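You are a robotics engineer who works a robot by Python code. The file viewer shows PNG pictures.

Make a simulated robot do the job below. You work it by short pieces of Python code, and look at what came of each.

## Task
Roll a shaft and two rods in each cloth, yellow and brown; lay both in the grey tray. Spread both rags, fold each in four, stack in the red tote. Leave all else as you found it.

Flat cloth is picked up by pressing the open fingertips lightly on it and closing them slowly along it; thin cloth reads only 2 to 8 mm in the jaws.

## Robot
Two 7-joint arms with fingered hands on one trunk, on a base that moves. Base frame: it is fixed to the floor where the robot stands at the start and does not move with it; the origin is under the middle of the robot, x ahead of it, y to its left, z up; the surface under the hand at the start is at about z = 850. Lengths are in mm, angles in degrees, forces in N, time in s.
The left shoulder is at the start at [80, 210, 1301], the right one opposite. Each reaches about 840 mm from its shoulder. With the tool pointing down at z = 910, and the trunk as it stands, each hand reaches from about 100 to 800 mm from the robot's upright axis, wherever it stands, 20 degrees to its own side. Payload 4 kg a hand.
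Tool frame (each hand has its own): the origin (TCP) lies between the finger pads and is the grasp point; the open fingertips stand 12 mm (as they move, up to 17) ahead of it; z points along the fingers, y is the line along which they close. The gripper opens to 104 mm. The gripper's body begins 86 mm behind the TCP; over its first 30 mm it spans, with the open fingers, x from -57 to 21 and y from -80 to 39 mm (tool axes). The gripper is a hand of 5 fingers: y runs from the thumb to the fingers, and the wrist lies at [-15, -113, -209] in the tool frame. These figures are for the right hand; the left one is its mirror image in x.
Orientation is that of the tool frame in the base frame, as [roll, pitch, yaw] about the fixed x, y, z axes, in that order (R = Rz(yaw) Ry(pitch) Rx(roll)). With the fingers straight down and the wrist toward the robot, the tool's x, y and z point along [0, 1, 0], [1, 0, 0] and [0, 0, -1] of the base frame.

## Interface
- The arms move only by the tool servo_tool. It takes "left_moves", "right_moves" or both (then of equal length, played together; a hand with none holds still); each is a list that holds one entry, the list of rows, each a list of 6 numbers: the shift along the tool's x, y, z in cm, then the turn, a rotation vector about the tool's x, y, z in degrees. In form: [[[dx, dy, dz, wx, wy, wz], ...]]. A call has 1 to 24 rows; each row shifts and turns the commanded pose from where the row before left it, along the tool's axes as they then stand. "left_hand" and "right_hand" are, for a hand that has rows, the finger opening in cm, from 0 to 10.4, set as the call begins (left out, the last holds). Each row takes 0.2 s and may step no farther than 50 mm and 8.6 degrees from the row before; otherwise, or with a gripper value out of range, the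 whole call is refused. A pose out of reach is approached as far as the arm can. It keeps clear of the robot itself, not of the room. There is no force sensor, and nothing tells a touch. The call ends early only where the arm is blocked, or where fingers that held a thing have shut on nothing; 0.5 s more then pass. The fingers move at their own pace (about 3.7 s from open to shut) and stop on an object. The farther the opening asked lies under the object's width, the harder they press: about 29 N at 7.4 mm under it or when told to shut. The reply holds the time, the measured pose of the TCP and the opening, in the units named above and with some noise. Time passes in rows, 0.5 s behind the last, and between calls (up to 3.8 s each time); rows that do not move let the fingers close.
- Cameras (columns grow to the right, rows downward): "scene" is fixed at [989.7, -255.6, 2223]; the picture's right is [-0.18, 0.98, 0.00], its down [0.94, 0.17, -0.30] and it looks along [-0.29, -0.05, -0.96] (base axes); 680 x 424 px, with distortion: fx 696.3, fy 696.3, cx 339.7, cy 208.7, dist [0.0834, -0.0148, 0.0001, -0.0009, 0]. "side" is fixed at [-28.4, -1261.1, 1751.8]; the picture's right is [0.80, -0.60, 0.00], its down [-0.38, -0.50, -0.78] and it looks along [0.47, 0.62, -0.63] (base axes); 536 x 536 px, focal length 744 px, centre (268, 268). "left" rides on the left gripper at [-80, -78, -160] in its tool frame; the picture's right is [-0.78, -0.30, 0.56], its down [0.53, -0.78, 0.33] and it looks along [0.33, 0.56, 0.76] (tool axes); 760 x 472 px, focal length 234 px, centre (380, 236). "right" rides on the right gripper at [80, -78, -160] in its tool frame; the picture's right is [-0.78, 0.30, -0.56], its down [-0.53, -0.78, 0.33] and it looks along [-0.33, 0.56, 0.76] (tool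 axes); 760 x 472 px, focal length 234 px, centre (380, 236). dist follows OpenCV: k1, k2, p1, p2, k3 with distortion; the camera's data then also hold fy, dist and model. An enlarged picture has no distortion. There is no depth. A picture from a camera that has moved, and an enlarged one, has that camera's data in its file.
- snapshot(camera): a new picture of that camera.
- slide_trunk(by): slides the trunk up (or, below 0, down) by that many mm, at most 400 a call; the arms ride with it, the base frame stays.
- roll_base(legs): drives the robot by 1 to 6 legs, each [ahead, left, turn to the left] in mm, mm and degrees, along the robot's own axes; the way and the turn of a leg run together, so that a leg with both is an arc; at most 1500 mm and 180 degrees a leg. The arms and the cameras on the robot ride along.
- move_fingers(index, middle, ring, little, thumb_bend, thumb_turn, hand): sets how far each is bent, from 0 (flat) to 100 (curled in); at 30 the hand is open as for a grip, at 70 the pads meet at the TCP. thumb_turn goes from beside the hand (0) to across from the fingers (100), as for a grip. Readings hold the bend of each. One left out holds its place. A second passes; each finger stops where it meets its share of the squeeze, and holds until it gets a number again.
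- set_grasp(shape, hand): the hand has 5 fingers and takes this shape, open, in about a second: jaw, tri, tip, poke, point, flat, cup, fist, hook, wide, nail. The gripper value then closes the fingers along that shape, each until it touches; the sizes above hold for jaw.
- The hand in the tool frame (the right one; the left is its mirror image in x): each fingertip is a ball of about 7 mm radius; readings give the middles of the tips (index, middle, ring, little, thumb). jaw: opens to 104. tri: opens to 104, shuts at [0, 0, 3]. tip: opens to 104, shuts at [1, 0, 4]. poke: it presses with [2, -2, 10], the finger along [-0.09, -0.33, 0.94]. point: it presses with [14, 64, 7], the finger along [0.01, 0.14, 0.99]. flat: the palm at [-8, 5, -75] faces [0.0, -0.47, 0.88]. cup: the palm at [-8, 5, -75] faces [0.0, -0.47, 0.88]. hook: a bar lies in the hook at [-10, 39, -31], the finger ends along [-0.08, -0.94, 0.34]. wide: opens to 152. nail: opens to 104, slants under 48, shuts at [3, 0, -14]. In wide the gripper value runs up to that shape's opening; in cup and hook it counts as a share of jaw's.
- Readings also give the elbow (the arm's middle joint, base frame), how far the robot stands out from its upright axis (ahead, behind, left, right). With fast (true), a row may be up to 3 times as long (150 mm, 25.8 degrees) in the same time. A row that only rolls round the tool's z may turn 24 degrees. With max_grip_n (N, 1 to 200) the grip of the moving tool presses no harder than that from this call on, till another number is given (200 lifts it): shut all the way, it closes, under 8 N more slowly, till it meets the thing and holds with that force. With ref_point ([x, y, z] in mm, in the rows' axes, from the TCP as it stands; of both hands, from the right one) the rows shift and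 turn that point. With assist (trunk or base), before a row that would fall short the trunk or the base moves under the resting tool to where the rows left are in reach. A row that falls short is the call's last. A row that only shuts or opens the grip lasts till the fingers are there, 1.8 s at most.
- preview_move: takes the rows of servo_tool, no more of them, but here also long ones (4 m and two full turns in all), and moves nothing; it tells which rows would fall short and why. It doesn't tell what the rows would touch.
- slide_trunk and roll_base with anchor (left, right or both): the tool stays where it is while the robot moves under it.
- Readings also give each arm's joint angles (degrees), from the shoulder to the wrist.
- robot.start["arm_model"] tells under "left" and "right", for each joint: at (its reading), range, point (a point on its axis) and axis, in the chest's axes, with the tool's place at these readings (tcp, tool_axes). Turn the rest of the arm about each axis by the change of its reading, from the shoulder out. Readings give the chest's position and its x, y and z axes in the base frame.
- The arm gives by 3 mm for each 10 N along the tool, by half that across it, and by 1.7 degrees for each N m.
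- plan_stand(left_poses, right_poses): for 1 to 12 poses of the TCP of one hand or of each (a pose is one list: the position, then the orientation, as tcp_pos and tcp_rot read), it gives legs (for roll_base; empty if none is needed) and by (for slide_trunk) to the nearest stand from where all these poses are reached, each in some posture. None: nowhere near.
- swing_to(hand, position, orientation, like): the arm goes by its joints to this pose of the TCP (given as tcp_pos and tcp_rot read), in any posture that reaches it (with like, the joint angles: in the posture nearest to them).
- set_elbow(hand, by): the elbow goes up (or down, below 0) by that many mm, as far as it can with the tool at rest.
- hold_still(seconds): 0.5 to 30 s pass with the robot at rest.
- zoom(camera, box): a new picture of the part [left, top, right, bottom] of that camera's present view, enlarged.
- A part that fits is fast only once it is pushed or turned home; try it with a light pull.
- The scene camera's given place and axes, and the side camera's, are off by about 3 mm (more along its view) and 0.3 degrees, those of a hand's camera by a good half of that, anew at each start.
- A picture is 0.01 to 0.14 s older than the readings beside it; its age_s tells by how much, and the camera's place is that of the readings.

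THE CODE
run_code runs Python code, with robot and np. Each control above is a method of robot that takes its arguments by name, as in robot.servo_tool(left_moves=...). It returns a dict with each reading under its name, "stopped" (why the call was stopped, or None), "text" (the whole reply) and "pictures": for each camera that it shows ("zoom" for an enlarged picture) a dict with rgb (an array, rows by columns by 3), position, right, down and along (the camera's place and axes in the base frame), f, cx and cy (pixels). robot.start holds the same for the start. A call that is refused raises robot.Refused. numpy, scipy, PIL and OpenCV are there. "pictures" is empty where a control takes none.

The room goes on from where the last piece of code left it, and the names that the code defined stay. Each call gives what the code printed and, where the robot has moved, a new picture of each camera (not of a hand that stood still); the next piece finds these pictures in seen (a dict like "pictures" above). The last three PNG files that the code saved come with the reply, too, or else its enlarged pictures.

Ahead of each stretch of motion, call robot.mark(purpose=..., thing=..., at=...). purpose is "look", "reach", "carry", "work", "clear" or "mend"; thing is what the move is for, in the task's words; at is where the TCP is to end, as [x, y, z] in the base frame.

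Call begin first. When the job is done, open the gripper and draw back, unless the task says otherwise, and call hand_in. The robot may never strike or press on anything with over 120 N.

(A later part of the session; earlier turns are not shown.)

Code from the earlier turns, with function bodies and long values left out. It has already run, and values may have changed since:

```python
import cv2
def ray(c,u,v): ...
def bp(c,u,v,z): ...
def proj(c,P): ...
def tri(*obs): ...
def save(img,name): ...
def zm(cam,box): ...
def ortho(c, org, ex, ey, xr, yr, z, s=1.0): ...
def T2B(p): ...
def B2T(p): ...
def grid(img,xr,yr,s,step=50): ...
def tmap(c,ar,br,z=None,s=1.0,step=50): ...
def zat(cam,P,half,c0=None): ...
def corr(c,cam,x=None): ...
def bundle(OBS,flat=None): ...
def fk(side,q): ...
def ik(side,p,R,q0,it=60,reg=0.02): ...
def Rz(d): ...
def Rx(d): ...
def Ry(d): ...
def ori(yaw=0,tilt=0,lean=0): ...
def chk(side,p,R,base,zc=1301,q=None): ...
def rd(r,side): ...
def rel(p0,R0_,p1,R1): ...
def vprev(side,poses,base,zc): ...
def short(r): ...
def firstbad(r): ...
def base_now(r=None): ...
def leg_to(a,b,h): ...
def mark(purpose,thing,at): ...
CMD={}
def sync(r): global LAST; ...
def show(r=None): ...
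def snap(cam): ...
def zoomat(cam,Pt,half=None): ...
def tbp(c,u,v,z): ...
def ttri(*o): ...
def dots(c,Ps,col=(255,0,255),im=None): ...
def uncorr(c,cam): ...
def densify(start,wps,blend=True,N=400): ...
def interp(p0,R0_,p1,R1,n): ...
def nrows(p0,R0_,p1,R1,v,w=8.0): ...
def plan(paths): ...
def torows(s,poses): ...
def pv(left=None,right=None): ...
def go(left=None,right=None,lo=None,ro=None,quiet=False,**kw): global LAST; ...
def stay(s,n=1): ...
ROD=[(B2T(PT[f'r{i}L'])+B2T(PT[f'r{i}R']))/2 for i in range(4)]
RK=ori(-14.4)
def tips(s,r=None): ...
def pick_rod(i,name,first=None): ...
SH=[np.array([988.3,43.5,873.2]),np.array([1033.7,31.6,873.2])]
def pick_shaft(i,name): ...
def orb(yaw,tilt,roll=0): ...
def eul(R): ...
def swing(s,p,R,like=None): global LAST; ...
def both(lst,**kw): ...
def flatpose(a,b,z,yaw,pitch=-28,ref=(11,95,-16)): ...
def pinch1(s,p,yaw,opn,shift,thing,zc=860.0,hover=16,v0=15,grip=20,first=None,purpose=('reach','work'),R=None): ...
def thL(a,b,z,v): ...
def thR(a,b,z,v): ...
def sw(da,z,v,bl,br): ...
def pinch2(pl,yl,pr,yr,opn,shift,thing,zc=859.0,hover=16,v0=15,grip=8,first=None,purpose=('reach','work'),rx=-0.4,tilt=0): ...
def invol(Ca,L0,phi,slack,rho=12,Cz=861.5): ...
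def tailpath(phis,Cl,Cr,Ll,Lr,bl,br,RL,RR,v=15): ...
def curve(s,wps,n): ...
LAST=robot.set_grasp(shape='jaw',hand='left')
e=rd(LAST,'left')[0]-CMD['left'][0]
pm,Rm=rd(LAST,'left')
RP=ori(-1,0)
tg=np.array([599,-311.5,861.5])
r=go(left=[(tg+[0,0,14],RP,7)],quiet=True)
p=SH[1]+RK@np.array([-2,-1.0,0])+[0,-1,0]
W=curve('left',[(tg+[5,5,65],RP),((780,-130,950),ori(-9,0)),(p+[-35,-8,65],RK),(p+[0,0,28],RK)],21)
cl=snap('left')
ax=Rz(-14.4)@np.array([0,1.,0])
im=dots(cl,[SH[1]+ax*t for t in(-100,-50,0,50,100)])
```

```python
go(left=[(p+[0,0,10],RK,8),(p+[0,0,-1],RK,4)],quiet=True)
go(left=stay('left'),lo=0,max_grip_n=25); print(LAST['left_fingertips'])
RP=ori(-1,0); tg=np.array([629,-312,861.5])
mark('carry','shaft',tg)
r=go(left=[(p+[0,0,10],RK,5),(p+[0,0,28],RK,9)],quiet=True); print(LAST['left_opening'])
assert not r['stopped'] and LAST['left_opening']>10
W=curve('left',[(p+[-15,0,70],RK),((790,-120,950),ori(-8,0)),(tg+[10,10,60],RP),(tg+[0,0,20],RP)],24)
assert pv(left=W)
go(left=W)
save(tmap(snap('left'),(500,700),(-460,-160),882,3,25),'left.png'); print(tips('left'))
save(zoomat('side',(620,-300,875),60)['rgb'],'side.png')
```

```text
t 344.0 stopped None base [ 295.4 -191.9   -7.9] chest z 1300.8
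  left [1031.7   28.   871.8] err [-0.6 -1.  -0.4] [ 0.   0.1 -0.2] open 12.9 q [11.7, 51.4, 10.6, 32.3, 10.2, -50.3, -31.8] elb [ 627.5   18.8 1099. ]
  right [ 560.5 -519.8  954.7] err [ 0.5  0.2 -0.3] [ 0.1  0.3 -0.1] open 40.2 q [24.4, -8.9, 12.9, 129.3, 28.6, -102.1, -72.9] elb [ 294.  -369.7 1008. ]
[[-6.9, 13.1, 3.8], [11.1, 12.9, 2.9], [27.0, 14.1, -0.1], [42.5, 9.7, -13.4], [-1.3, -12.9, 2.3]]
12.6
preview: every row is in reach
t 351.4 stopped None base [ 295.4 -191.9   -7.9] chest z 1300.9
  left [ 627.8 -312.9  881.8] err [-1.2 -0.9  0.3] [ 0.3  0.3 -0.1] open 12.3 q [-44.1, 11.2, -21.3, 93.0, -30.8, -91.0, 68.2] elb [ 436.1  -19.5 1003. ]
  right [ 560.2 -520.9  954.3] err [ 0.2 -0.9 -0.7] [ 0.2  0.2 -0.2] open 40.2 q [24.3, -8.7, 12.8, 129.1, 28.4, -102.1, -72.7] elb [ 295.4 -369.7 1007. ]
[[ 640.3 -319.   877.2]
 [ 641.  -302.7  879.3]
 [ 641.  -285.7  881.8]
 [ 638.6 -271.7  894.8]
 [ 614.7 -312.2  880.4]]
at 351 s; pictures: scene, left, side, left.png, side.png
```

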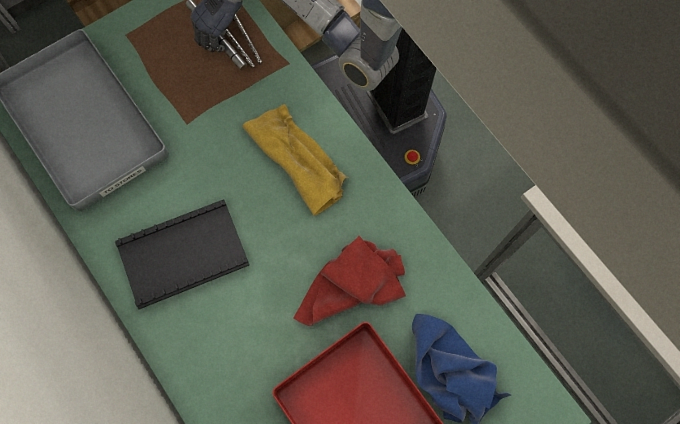

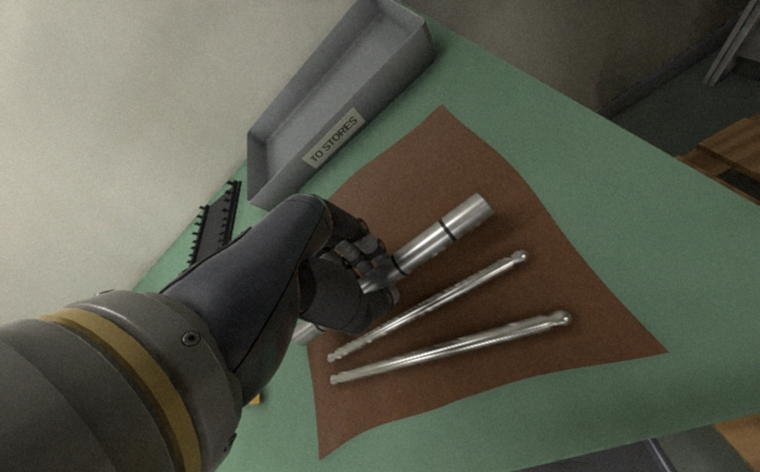

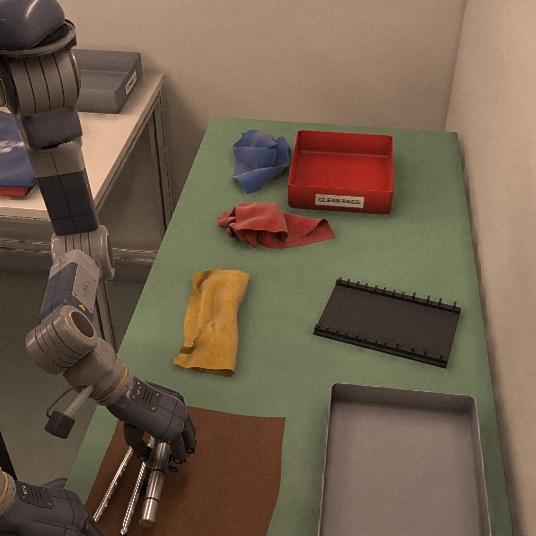

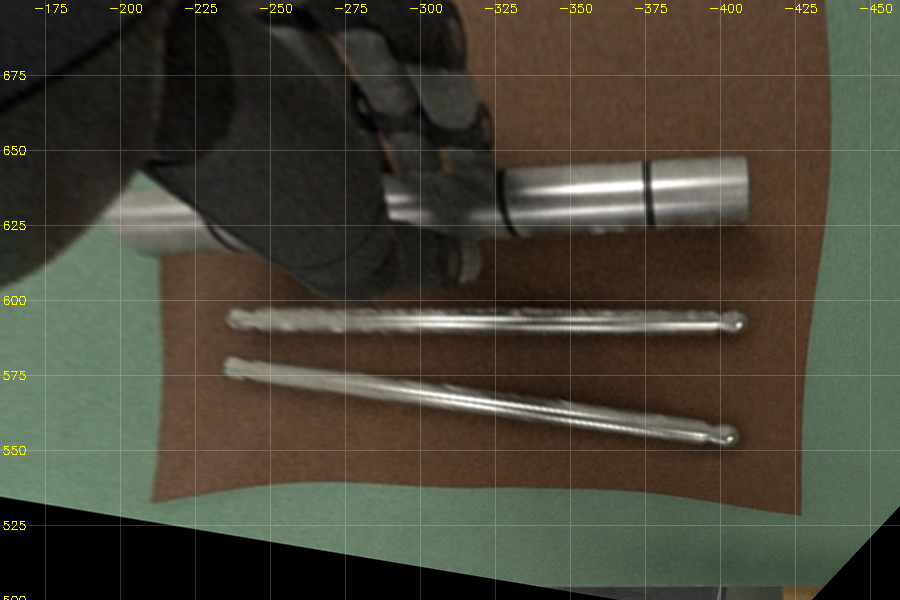

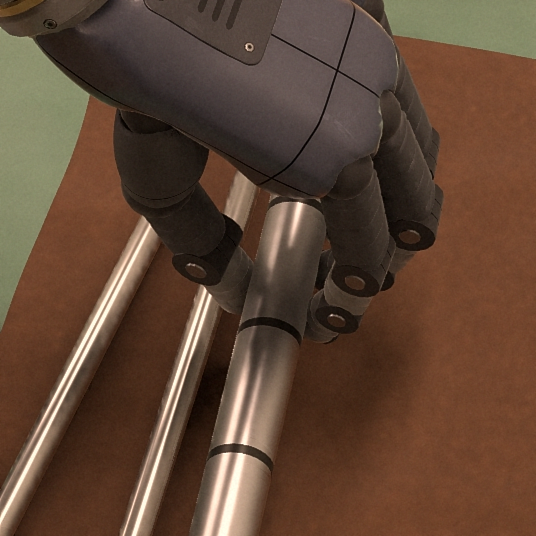

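```python
RP=ori(-1.5,0); tg=np.array([629.5,-312.5,860.8])
go(left=[(tg+[0,0,7],RP,6),(tg,RP,2.5)],quiet=True)
mark('clear','shaft',tg+[0,0,40])
go(left=stay('left',4),lo=24,quiet=True); print(LAST['left_opening'],LAST['left_fingertips'])
r=go(left=[(tg+[0,0,22],RP,7)],quiet=True)
if r['stopped']: CMD['left']=rd(r,'left')
mark('reach','brown cloth near edge',(545,-205,930))
W=curve('left',[(tg+[0,0,60],RP),((590,-250,940),orb(-40,0)),((560,-205,935),orb(-70,0))],11)
assert pv(left=W)
go(left=W)
save(tmap(snap('left'),(500,700),(-460,-160),856,3,25),'left.png')
save(tmap(snap('right'),(500,700),(-460,-160),856,3,25),'right.png')
```

```text
20.4 [[-5.6, 17.7, 4.1], [11.0, 16.9, 4.0], [27.6, 16.1, -0.2], [41.7, 15.9, -11.6], [-1.1, -15.7, 1.9]]
preview: every row is in reach
t 360.2 stopped None base [ 295.4 -191.9   -7.9] chest z 1300.9
  left [ 559.1 -204.8  935.6] err [-0.9  0.2  0.6] [-0.1 -0.   0. ] open 25.2 q [-30.6, -18.1, 0.4, 128.4, 19.1, -78.1, -30.3] elb [ 317.9   77.6 1022. ]
  right [ 560.  -520.3  954.6] err [-0.  -0.3 -0.4] [ 0.2  0.2 -0.2] open 40.2 q [24.3, -8.7, 12.7, 129.1, 28.4, -102.1, -72.7] elb [ 295.4 -369.7 1007. ]
at 360 s; pictures: scene, left, side, left.png, right.png
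```

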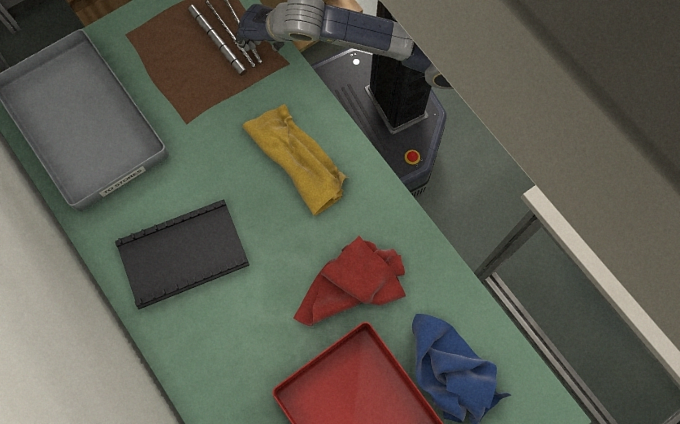

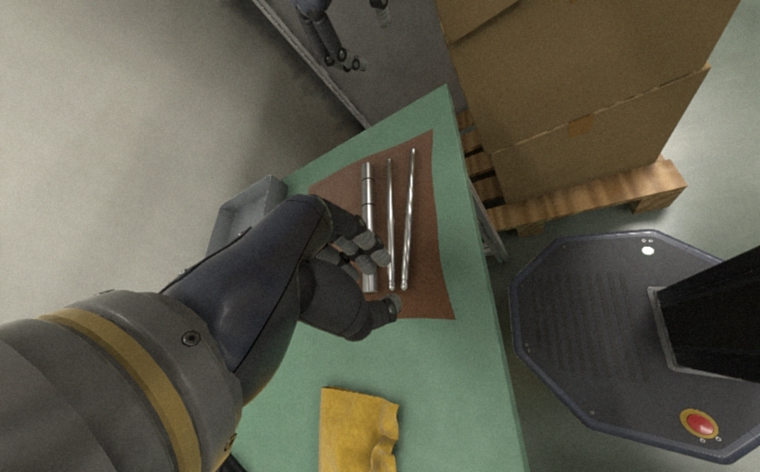

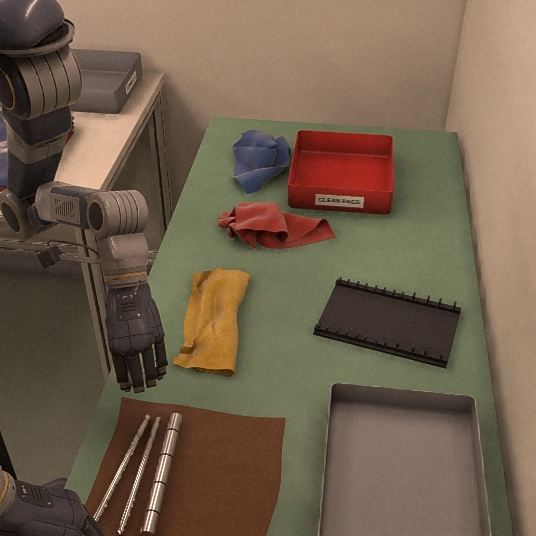

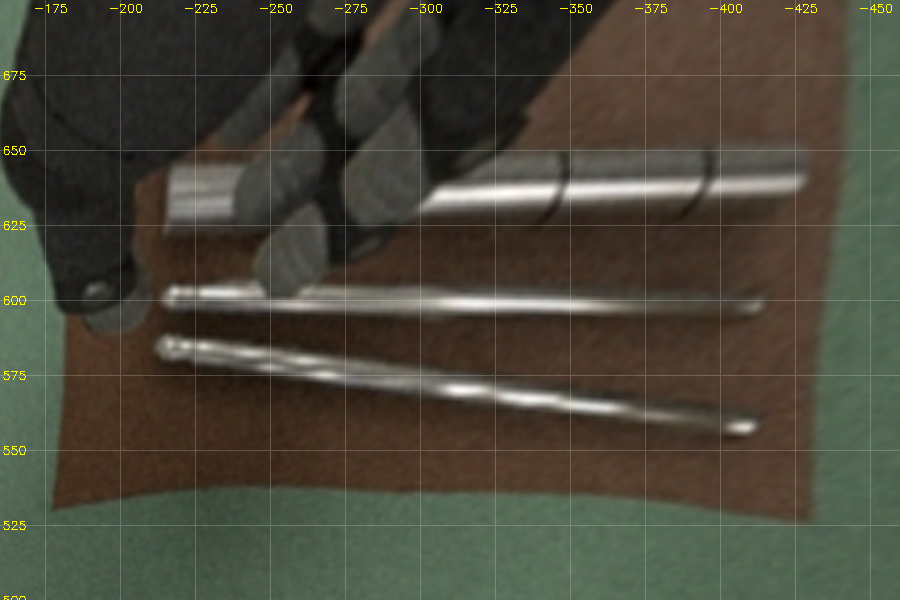

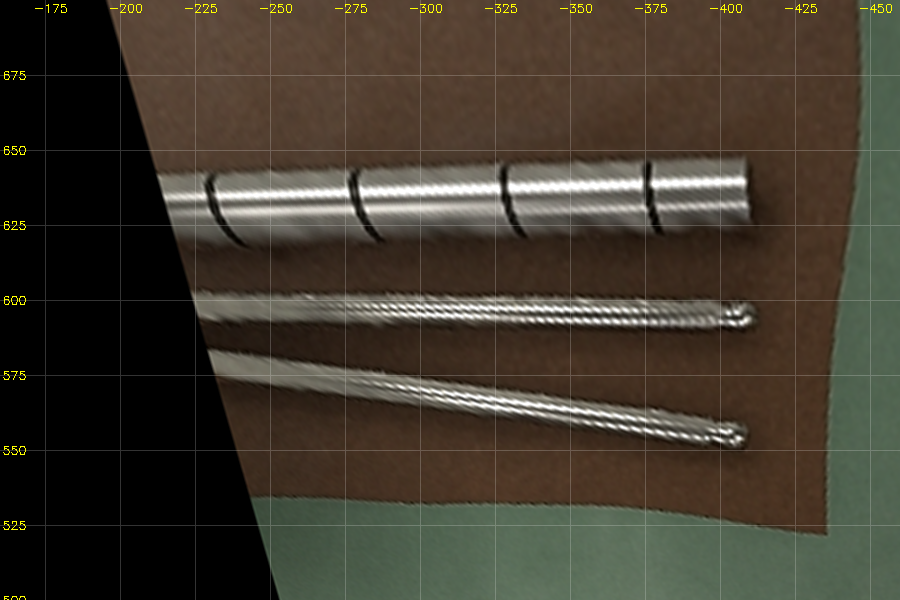

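```python
b=base_now()
for zc in (1301,1350,1400):
    print('trunk',zc)
    for s,sg,bb in(('left',-1,-205),('right',1,-408)):
        q=np.array(LAST[s+'_joint angles'])
        out=[]
        for p,R in [((535,bb,860),orb(80*sg,-5)),((575,bb,905),orb(80*sg,0)),((620,bb,900),orb(80*sg,8)),((655,bb,868),orb(80*sg,15))]:
            q,e,P=chk(s,p,R,b,zc,q); out.append((q.round().astype(int).tolist(),round(e)))
        print(' ',s,out)
    for s,yaw,bb in(('left',-25,-310),('left',-35,-310),('left',-35,-250),('right',25,-310),('right',10,-310),('right',0,-310),('right',25,-370)):
        q=np.array(LAST[s+'_joint angles']); out=[]
        for a in(640,720,860):
            p,R=flatpose(a,bb,872,yaw,ref=((11 if s=='left' else -11),95,-16)); q,e,P=chk(s,p,R,b,zc,q); out.append((q.round().astype(int).tolist(),round(e),P[5].round().astype(int).tolist()))
        print(' flat',s,yaw,bb,out)
cs=snap('scene'); save(tmap(cs,(500,700),(-460,-160),861.5,3,25),'map.png')
save(tmap(snap('right'),(500,700),(-460,-160),861.5,3,25),'right.png')
```

```text
trunk 1301
  left [([-34, -27, 0, 118, 22, -59, -46], 0), ([-35, -14, 10, 119, 29, -80, -46], 0), ([-31, 0, 17, 107, 34, -92, -50], 0), ([-24, 9, 16, 91, 34, -94, -55], 0)]
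  right [([-5, -16, 24, 111, 45, -100, -102], 0), ([-11, -1, 29, 109, 40, -114, -91], 0), ([15, 11, -3, 95, 38, -114, -83], 9), ([34, 22, -34, 78, 49, -106, -76], 0)]
 flat left -25 -310 [([35, -52, -38, 87, -33, 16, -6], 0, [393, -190, 945]), ([39, -39, -47, 86, -30, 4, -2], 0, [473, -190, 945]), ([74, -17, -87, 73, -25, -8, 7], 0, [613, -190, 945])]
 flat left -35 -310 [([13, -40, -34, 92, -18, 6, -6], 0, [417, -149, 945]), ([11, -25, -35, 89, -14, -4, -1], 0, [497, -149, 945]), ([6, 1, -33, 74, 4, -11, -4], 0, [637, -149, 945])]
 flat left -35 -250 [([-8, -40, -19, 97, 7, 7, -20], 0, [417, -89, 945]), ([-15, -27, -11, 94, 10, -2, -16], 0, [497, -89, 945]), ([-44, -5, 27, 79, 45, -14, -47], 0, [637, -89, 945])]
 flat right 25 -310 [([24, -41, -2, 99, 83, -48, -112], 0, [393, -430, 945]), ([22, -28, -10, 94, 73, -41, -97], 0, [473, -430, 945]), ([22, -1, -24, 76, 65, -30, -76], 0, [613, -430, 945])]
 flat right 10 -310 [([27, -50, -11, 99, 100, -30, -128], 0, [370, -362, 945]), ([19, -35, -19, 95, 84, -14, -102], 0, [450, -362, 945]), ([54, -11, -59, 79, 35, -13, -49], 0, [590, -362, 945])]
 flat right 0 -310 [([-17, -41, -19, 96, 70, 29, -69], 0, [365, -314, 945]), ([-2, -30, -22, 93, 84, 17, -88], 0, [445, -314, 945]), ([6, -4, -33, 78, 120, 21, -115], 0, [585, -314, 945])]
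 flat right 25 -370 [([28, -35, 8, 97, 80, -61, -109], 0, [393, -490, 945]), ([26, -23, -1, 92, 73, -53, -98], 0, [473, -490, 945]), ([22, 1, -14, 74, 69, -40, -83], 0, [613, -490, 945])]
trunk 1350
  left [([-35, -27, 1, 109, 25, -51, -50], 0), ([-35, -16, 10, 111, 30, -70, -50], 0), ([-33, -3, 18, 100, 34, -83, -55], 0), ([-27, 8, 20, 83, 34, -87, -60], 0)]
  right [([1, -17, 19, 102, 43, -94, -109], 0), ([-8, -5, 25, 102, 39, -105, -97], 0), ([2, 9, 12, 88, 33, -109, -91], 0), ([13, 19, -5, 70, 36, -104, -87], 0)]
 flat left -25 -310 [([37, -46, -38, 75, -26, 22, -10], 0, [393, -190, 945]), ([43, -35, -47, 74, -24, 12, -7], 0, [473, -190, 945]), ([84, -18, -91, 61, -20, 2, -1], 0, [613, -190, 945])]
 flat left -35 -310 [([14, -35, -34, 80, -10, 13, -12], 0, [417, -149, 945]), ([14, -22, -37, 77, -7, 5, -8], 0, [497, -149, 945]), ([-5, 4, -23, 62, -5, -1, 7], 0, [637, -149, 945])]
 flat left -35 -250 [([-11, -35, -18, 85, 13, 14, -22], 0, [417, -89, 945]), ([-19, -23, -8, 82, 15, 6, -17], 0, [497, -89, 945]), ([-106, -12, 74, 67, 32, 1, -19], 5, [638, -87, 945])]
 flat right 25 -310 [([26, -36, -2, 87, 88, -49, -121], 0, [393, -430, 945]), ([26, -24, -11, 82, 82, -40, -110], 0, [473, -430, 945]), ([23, 2, -28, 64, 83, -26, -95], 0, [613, -430, 945])]
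 flat right 10 -310 [([39, -45, -11, 87, 99, -39, -136], 0, [370, -362, 945]), ([42, -35, -23, 83, 92, -28, -124], 0, [450, -362, 945]), ([47, -5, -60, 67, 80, -3, -86], 0, [590, -362, 945])]
 flat right 0 -310 [([-23, -34, -18, 85, 67, 35, -59], 0, [365, -314, 945]), ([-16, -24, -17, 81, 75, 25, -69], 0, [445, -314, 945]), ([-7, 0, -23, 66, 96, 19, -87], 0, [585, -314, 945])]
 flat right 25 -370 [([28, -30, 8, 85, 83, -60, -118], 0, [393, -490, 945]), ([27, -20, -1, 80, 80, -51, -109], 0, [473, -490, 945]), ([22, 4, -15, 62, 81, -37, -98], 0, [613, -490, 945])]
trunk 1400
  left [([-36, -25, 1, 98, 29, -43, -55], 0), ([-36, -17, 10, 102, 33, -61, -55], 0), ([-34, -4, 19, 91, 36, -75, -60], 0), ([-29, 8, 22, 73, 35, -80, -67], 0)]
  right [([4, -15, 15, 92, 41, -87, -115], 0), ([-2, -6, 19, 94, 38, -97, -103], 0), ([2, 8, 12, 80, 32, -101, -97], 0), ([8, 19, 2, 60, 32, -97, -94], 0)]
 flat left -25 -310 [([40, -38, -40, 61, -21, 29, -13], 0, [393, -190, 945]), ([49, -29, -51, 59, -18, 20, -11], 0, [473, -190, 945]), ([99, -22, -95, 45, -35, 14, 6], 0, [613, -190, 945])]
 flat left -35 -310 [([14, -28, -37, 66, -1, 21, -17], 0, [417, -149, 945]), ([18, -16, -41, 63, 2, 14, -13], 0, [497, -149, 945]), ([7, 11, -46, 46, 36, 12, -24], 0, [637, -149, 945])]
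 flat left -35 -250 [([-16, -28, -18, 71, 19, 22, -24], 0, [417, -89, 945]), ([-25, -18, -6, 68, 17, 15, -16], 0, [497, -89, 945]), ([-48, 4, 38, 52, -61, 17, 50], 0, [637, -89, 945])]
 flat right 25 -310 [([30, -30, -3, 73, 92, -51, -131], 0, [393, -430, 945]), ([34, -20, -15, 68, 90, -42, -123], 0, [473, -430, 945]), ([21, 7, -31, 49, 112, -24, -120], 0, [613, -430, 945])]
 flat right 10 -310 [([48, -39, -10, 73, 99, -47, -144], 0, [370, -362, 945]), ([57, -32, -26, 69, 94, -38, -138], 0, [450, -362, 945]), ([95, -17, -82, 53, 103, -20, -134], 0, [590, -362, 945])]
 flat right 0 -310 [([-28, -28, -18, 71, 64, 41, -49], 0, [365, -314, 945]), ([-25, -18, -13, 68, 67, 31, -54], 0, [445, -314, 945]), ([-21, 4, -10, 51, 70, 22, -58], 0, [585, -314, 945])]
 flat right 25 -370 [([28, -25, 8, 71, 87, -60, -127], 0, [393, -490, 945]), ([29, -15, -3, 66, 86, -51, -120], 0, [473, -490, 945]), ([21, 8, -16, 47, 98, -35, -116], 0, [613, -490, 945])]
at 360 s; pictures: map.png, right.png
```

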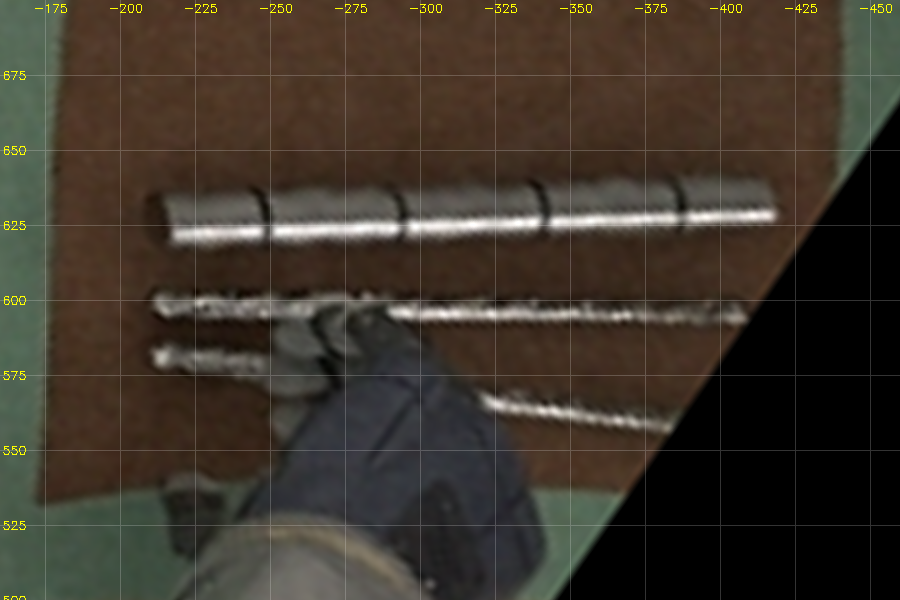

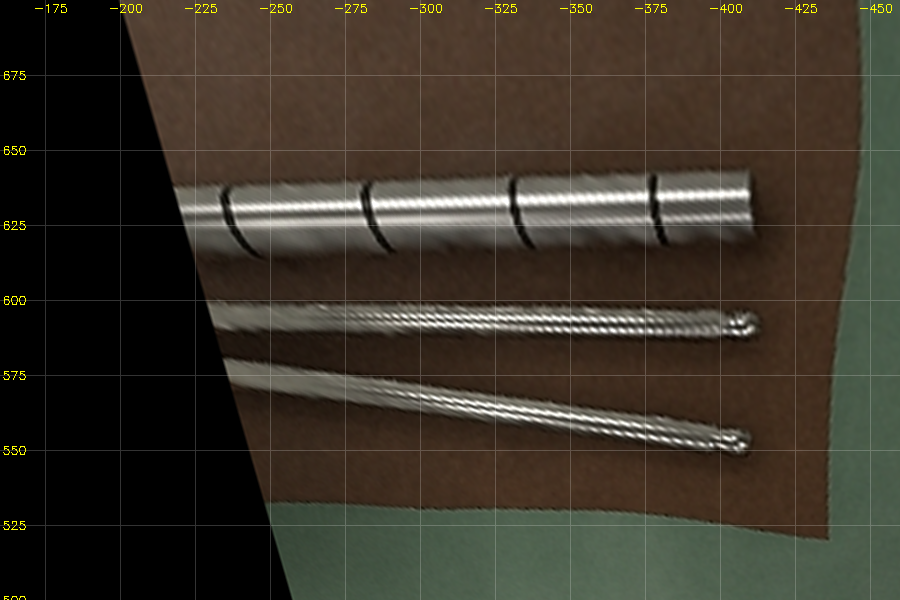

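```python
mark('reach','brown cloth near edge',(540,-216,860))
r=robot.slide_trunk(by=50); sync(r)
LAST=robot.set_grasp(shape='tip',hand='left'); LAST=robot.set_grasp(shape='tip',hand='right'); show()
RL=orb(-85,0)@Rx(-0.4); RR=orb(83,0)@Rx(-0.4)
pl=np.array([540.5,-217.5,859]); pr=np.array([536.5,-396.4,859])
Lw=curve('left',[(pl+[0,0,70],RL),(pl+[0,0,16],RL)],12); Rw=curve('right',[(pr+[0,-15,75],orb(76,0)),(pr+[0,0,16],RR)],12)
assert pv(Lw+[(pl,RL)],Rw+[(pr,RR)])
go(left=Lw,right=Rw,lo=44,ro=44)
print(tips('left')[[0,4]],tips('right')[[0,4]],LAST['left_opening'],LAST['right_opening'])
save(tmap(snap('left'),(500,620),(-300,-150),851,5,10),'left.png')
save(tmap(snap('right'),(500,620),(-460,-310),851,5,10),'right.png')
```

```text
t 363.3 stopped None base [ 295.4 -191.9   -7.9] chest z 1351.0
  left [ 559.3 -205.   985.3] err [ 0.2 -0.1  0.4] [0.  0.  0.1] open 97.8 q [-32.4, -18.0, 1.8, 128.3, 19.1, -78.0, -29.6] elb [ 320.    79.7 1072. ]
  right [ 560.2 -520.6 1004.6] err [-0.  -0.1  0.4] [0. 0. 0.] open 90.9 q [24.4, -8.6, 12.6, 129.0, 28.4, -102.0, -72.7] elb [ 296.1 -370.5 1057. ]
preview: every row is in reach
t 366.4 stopped None base [ 295.4 -191.9   -7.9] chest z 1351.0
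  left [ 540.8 -216.5  875.7] err [0.3 1.  0.7] [-0. -0.  0.] open 42.9 q [-34.6, -20.6, 3.3, 108.1, 30.4, -62.7, -53.4] elb [ 313.1   91.1 1077. ]
  right [ 536.2 -395.7  875.3] err [-0.3  0.7  0.3] [ 0.1  0.2 -0. ] open 44.1 q [13.3, -12.5, 6.0, 102.7, 37.1, -102.4, -105.8] elb [ 269.1 -375.7 1063. ]
[[ 543.8 -245.3  872.2]
 [ 538.1 -187.3  872.7]] [[ 540.3 -366.   871.8]
 [ 533.3 -425.6  871.7]] 42.9 44.1
at 366 s; pictures: scene, right, left, side, left.png, right.png
```

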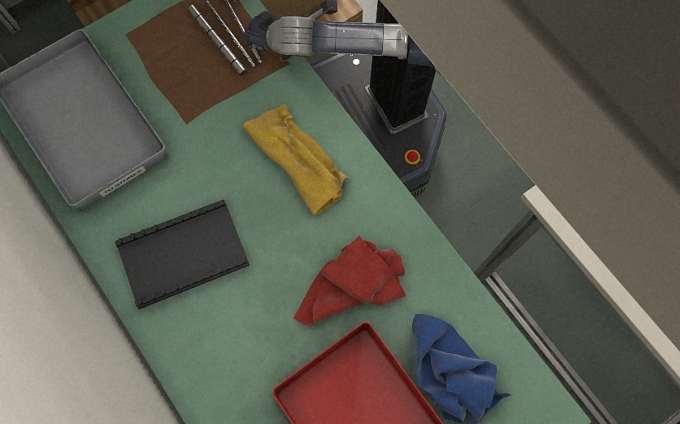

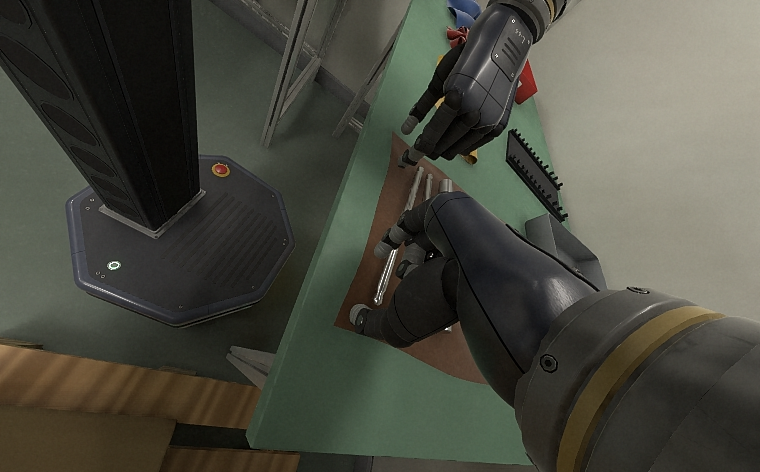

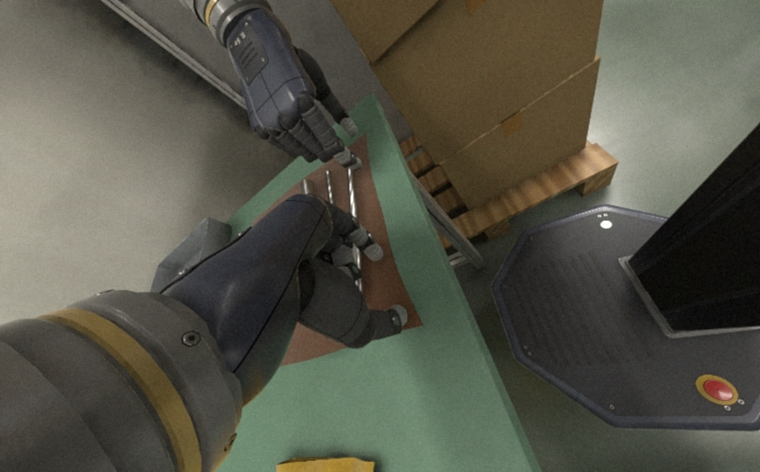

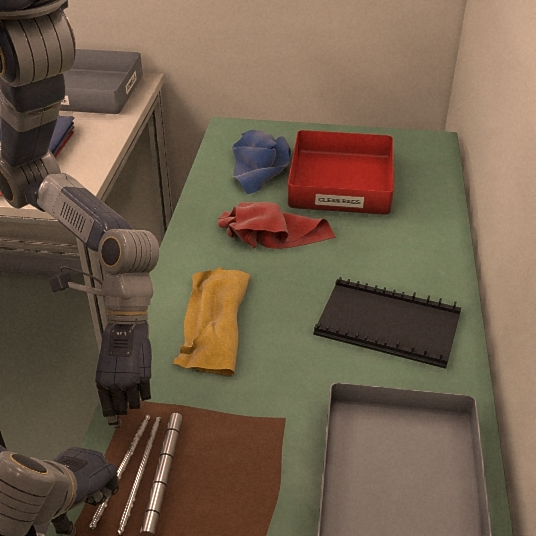

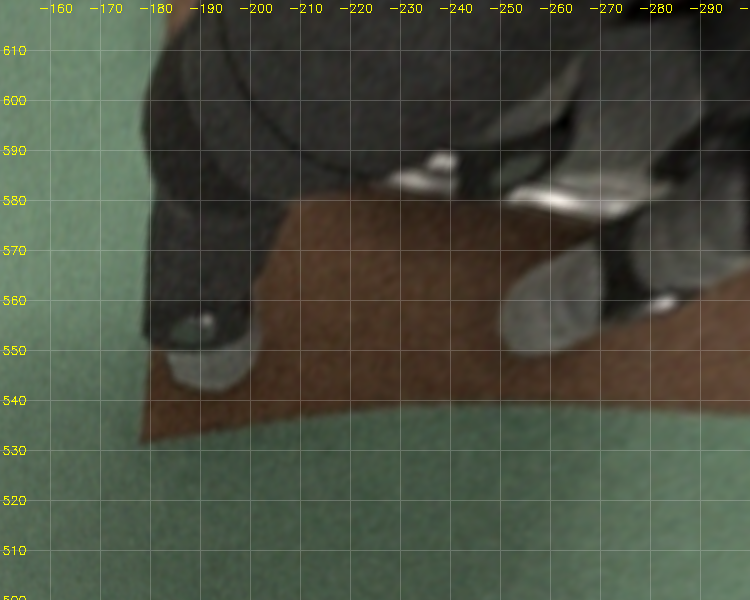

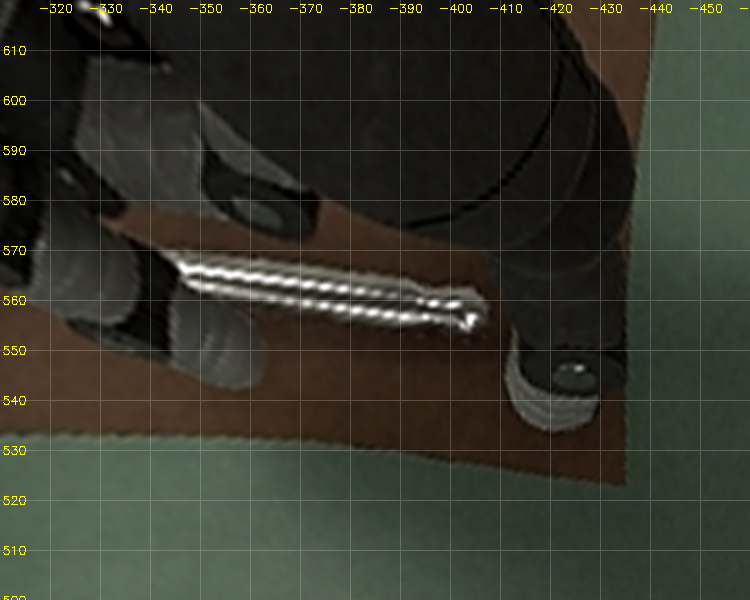

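```python
pl=np.array([544,-217.5,859]); pr=np.array([538,-396.4,859])
go(left=[(pl+[0,0,5],RL,6),(pl,RL,2.5)],right=[(pr+[0,0,5],RR,6),(pr,RR,2.5)])
print(tips('left')[[0,4]],tips('right')[[0,4]],LAST['left_opening'],LAST['right_opening'])
mark('work','brown cloth near edge',pl)
pl2=pl+Rz(-85)@np.array([7,0,1.2]); pr2=pr+Rz(83)@np.array([7,0,1.2])
go(left=[(pl2,RL,-8),(pl2,RL,-2)],right=[(pr2,RR,-8),(pr2,RR,-2)],lo=0,ro=0,max_grip_n=8)
print(tips('left')[[0,4]],tips('right')[[0,4]])
save(zoomat('left',pl2,45)['rgb'],'left.png'); save(zoomat('right',pr2,45)['rgb'],'right.png')
```

```text
t 367.4 stopped None base [ 295.4 -191.9   -7.9] chest z 1351.4
  left [ 544.1 -217.   862. ] err [0.1 0.5 3. ] [-0.1 -0.   0.1] open 43.2 q [-34.5, -20.0, 3.6, 105.0, 31.3, -60.7, -55.2] elb [ 315.2   88.9 1076. ]
  right [ 538.1 -396.   862.2] err [0.1 0.4 3.2] [ 0.   0.1 -0.1] open 44.4 q [13.1, -12.3, 5.9, 100.0, 36.7, -100.0, -107.2] elb [ 269.8 -376.4 1063. ]
[[ 547.2 -245.9  858.6]
 [ 541.4 -187.8  858.9]] [[ 542.3 -366.2  858.6]
 [ 535.2 -425.8  858.7]] 43.2 44.4
t 372.4 stopped None base [ 295.3 -191.9   -7.9] chest z 1351.1
  left [ 545.3 -224.5  862. ] err [ 0.7 -0.   1.8] [-0.2 -0.   0. ] open 4.2 q [-34.7, -18.9, 2.7, 104.4, 30.5, -60.5, -54.0] elb [ 319.4   86.1 1074. ]
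  right [ 538.8 -389.7  862. ] err [-0.1 -0.2  1.8] [ 0.  -0.  -0.1] open 5.1 q [12.6, -12.9, 5.0, 100.5, 36.9, -99.1, -106.2] elb [ 267.  -376.4 1063. ]
[[ 544.7 -237.6  858.4]
 [ 544.9 -224.   859.2]] [[ 539.7 -374.5  858. ]
 [ 537.6 -387.3  860.1]]
at 372 s; pictures: scene, right, left, side, left.png, right.png
```

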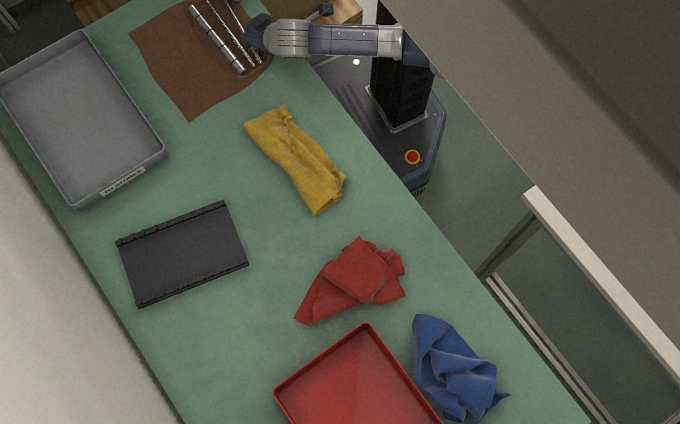

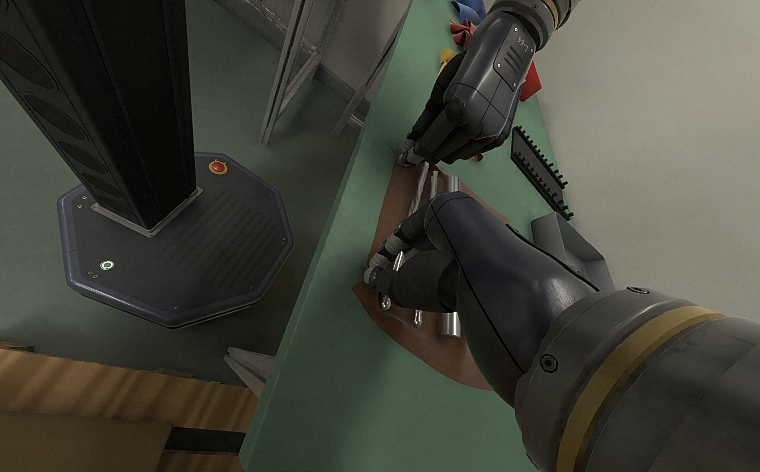

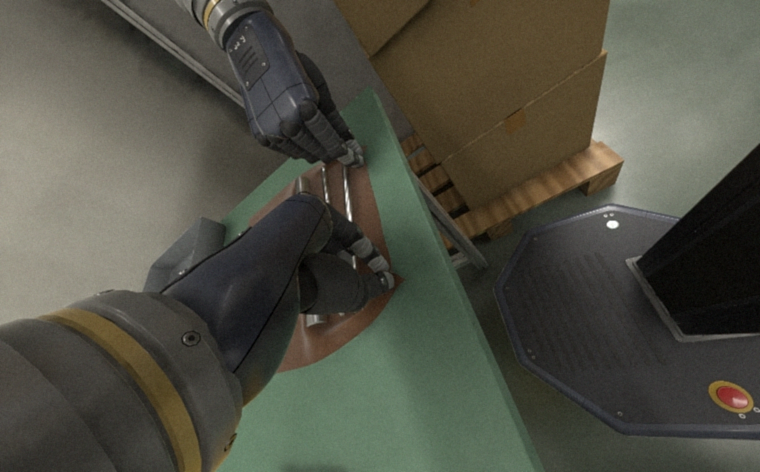

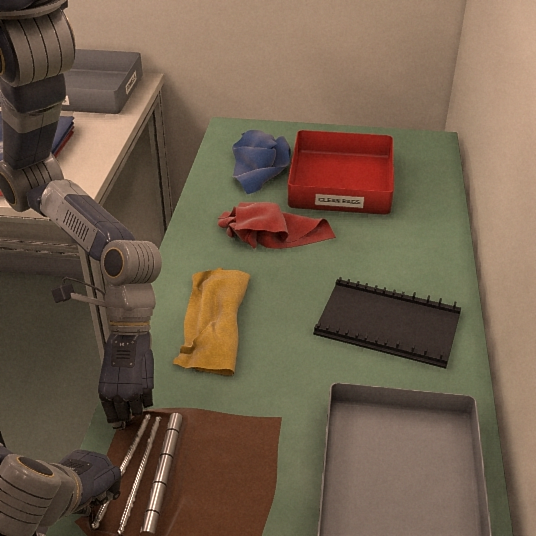

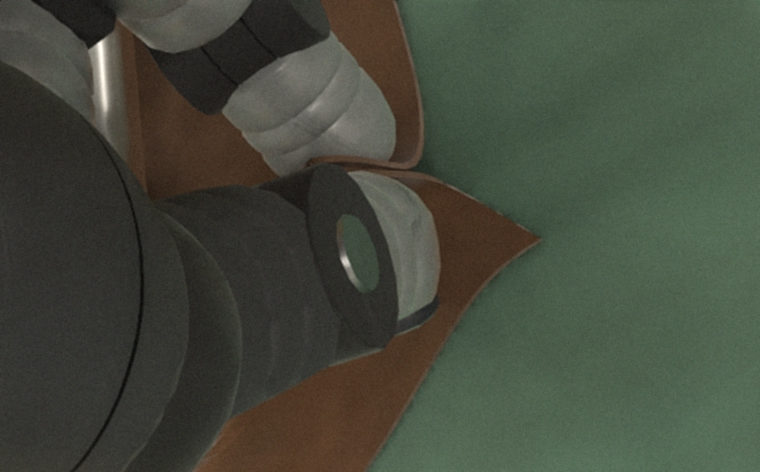

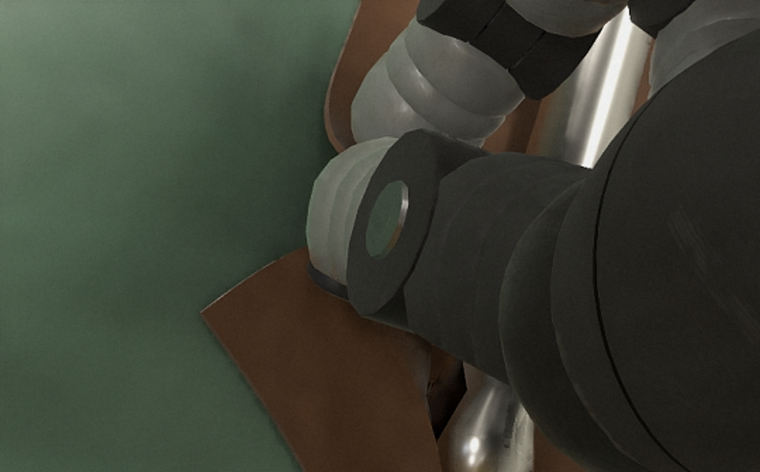

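```python
def flapanchor(Sa,Pa,phi):
    L=Sa-24-Pa; f=np.radians(phi); rho=6
    return np.array([Sa-24-rho*np.sin(f)-(L-rho*f)*np.cos(f), 856.5-rho*np.cos(f)+(L-rho*f)*np.sin(f)])
Lw=[(pl2+[0,0,6],RL,4)];Rw=[(pr2+[0,0,6],RR,4)]
for ph in (25,45,65,85,105,125,145):
    t=np.interp(ph,[0,145],[0,12]); sl=np.interp(ph,[0,45,100,145],[0,3,3,0])
    a,z=flapanchor(626.5,545+sl,ph); Lw.append(((a+np.interp(ph,[90,145],[0,4]),pl2[1]+1,z+8),Ry(t)@RL,11))
    a,z=flapanchor(631.3,539+sl,ph); Rw.append(((a,pr2[1]-1,z+8),Ry(t)@RR,11))
Lw.append(((646,pl2[1]+1,882),Ry(15)@RL,8)); Rw.append(((650,pr2[1]-1,884),Ry(15)@RR,8))
for l,r_ in zip(Lw,Rw): print(np.round(l[0],1),np.round(r_[0],1))
assert pv(Lw,Rw)
mark('work','brown cloth near edge',Lw[-1][0])
go(left=Lw[:4],right=Rw[:4])
save(zoomat('left',CMD['left'][0],70)['rgb'],'left.png'); save(zoomat('right',CMD['right'][0],70)['rgb'],'right.png')
```

```text
[ 544.6 -224.5  866.2] [ 538.9 -389.5  866.2]
[ 551.7 -223.5  881.6] [ 546.7 -390.5  886.1]
[ 563.1 -223.5  895.5] [ 560.2 -390.5  903.1]
[ 576.9 -223.5  905.2] [ 577.1 -390.5  915. ]
[ 592.5 -223.5  909.4] [ 596.4 -390.5  920.2]
[ 609.1 -223.5  908.4] [ 615.6 -390.5  918.8]
[ 624.8 -223.5  903.2] [ 633.3 -390.5  912.1]
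[ 637.7 -223.5  893.7] [ 647.4 -390.5  899.9]
[ 646.  -223.5  882. ] [ 650.  -390.5  884. ]
preview: every row is in reach
t 374.5 stopped None base [ 295.4 -191.9   -7.9] chest z 1351.0
  left [ 577.6 -222.9  905.2] err [0.7 0.6 0. ] [ 0.2  0.1 -0. ] open 3.9 q [-32.0, -9.6, 8.2, 106.2, 33.7, -78.1, -52.7] elb [ 350.    50.3 1059. ]
  right [ 577.  -389.8  915.1] err [-0.2  0.7  0.1] [ 0.1  0.2 -0.1] open 5.1 q [10.7, -1.0, 2.7, 101.0, 37.0, -110.8, -92.2] elb [ 324.  -399.1 1051. ]
at 375 s; pictures: scene, right, left, side, left.png, right.png
```

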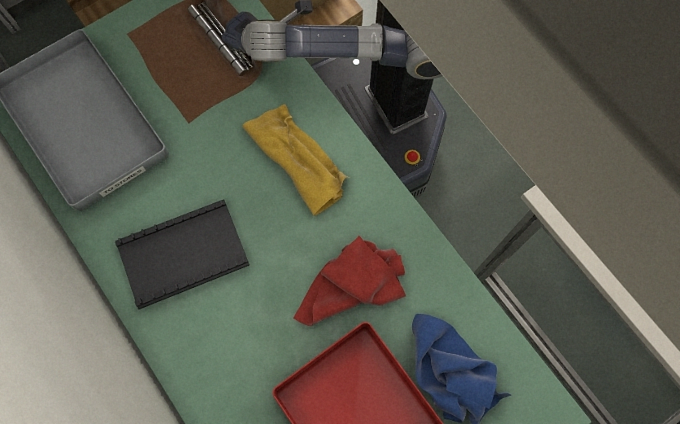

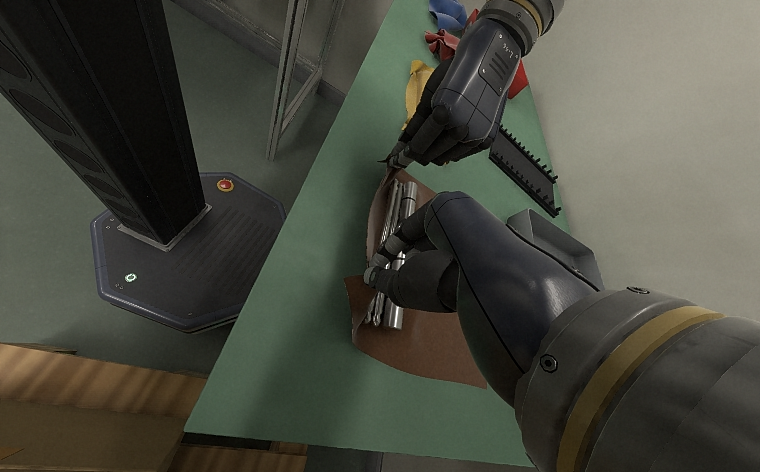

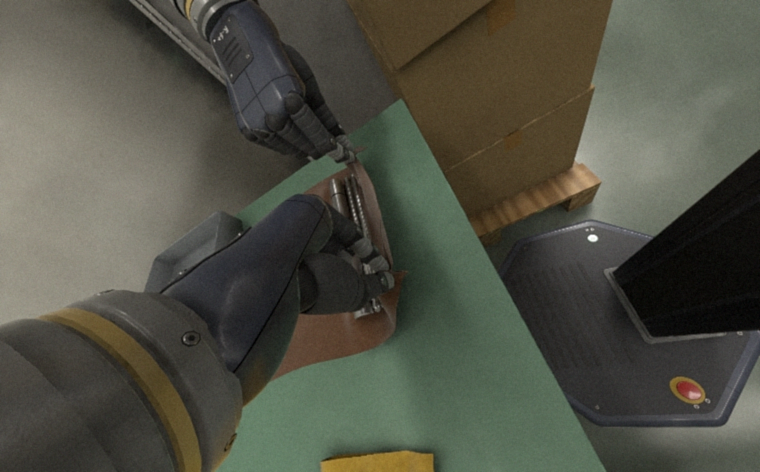

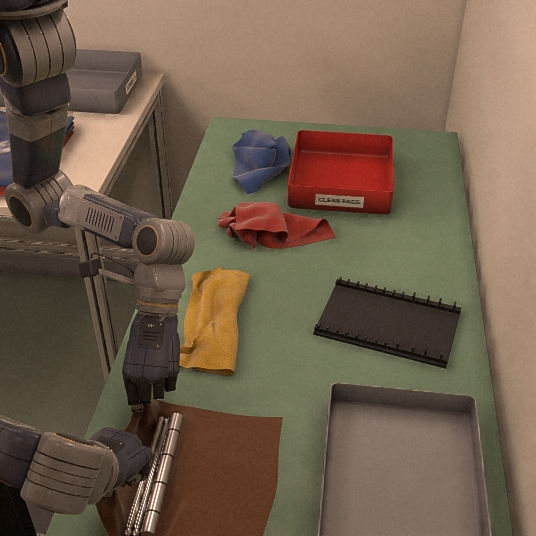

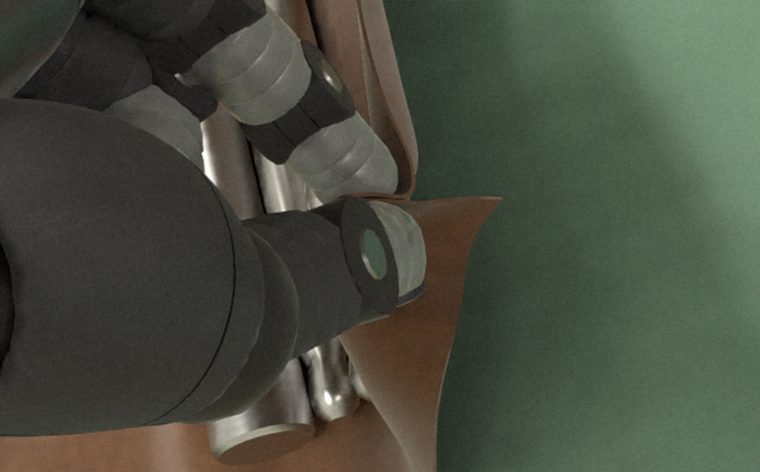

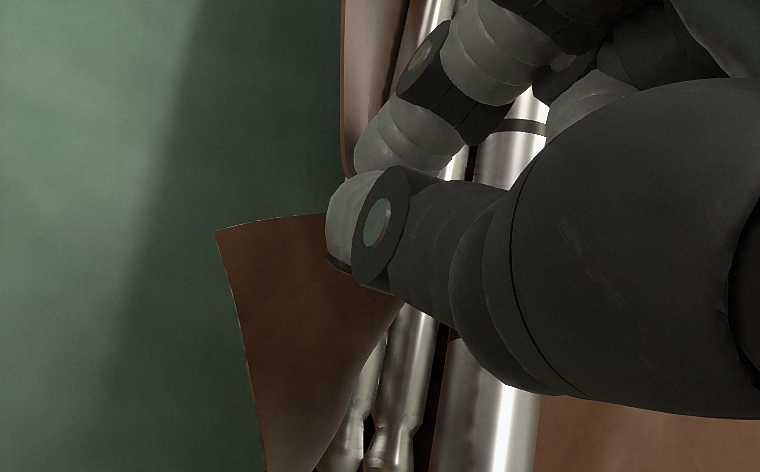

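```python
go(left=Lw[4:],right=Rw[4:])
save(zoomat('left',CMD['left'][0]+[-10,0,-10],90)['rgb'],'left.png'); save(zoomat('right',CMD['right'][0]+[-10,0,-10],90)['rgb'],'right.png')
save(zoomat('side',(635,-290,865),60)['rgb'],'side.png')
```

```text
t 378.0 stopped None base [ 295.4 -191.9   -7.9] chest z 1351.0
  left [ 646.6 -223.7  882.5] err [ 0.6 -0.3  0.5] [ 0.2  0.1 -0.1] open 3.9 q [-25.7, 8.1, 14.2, 84.5, 36.3, -88.8, -60.2] elb [ 422.1   -9.4 1051. ]
  right [ 649.6 -390.6  883.8] err [-0.4 -0.1 -0.2] [ 0.3 -0.2 -0.1] open 5.1 q [7.6, 16.9, 0.0, 74.5, 35.2, -107.8, -87.4] elb [ 413.4 -426.5 1058. ]
at 378 s; pictures: scene, right, left, side, left.png, right.png, side.png
```

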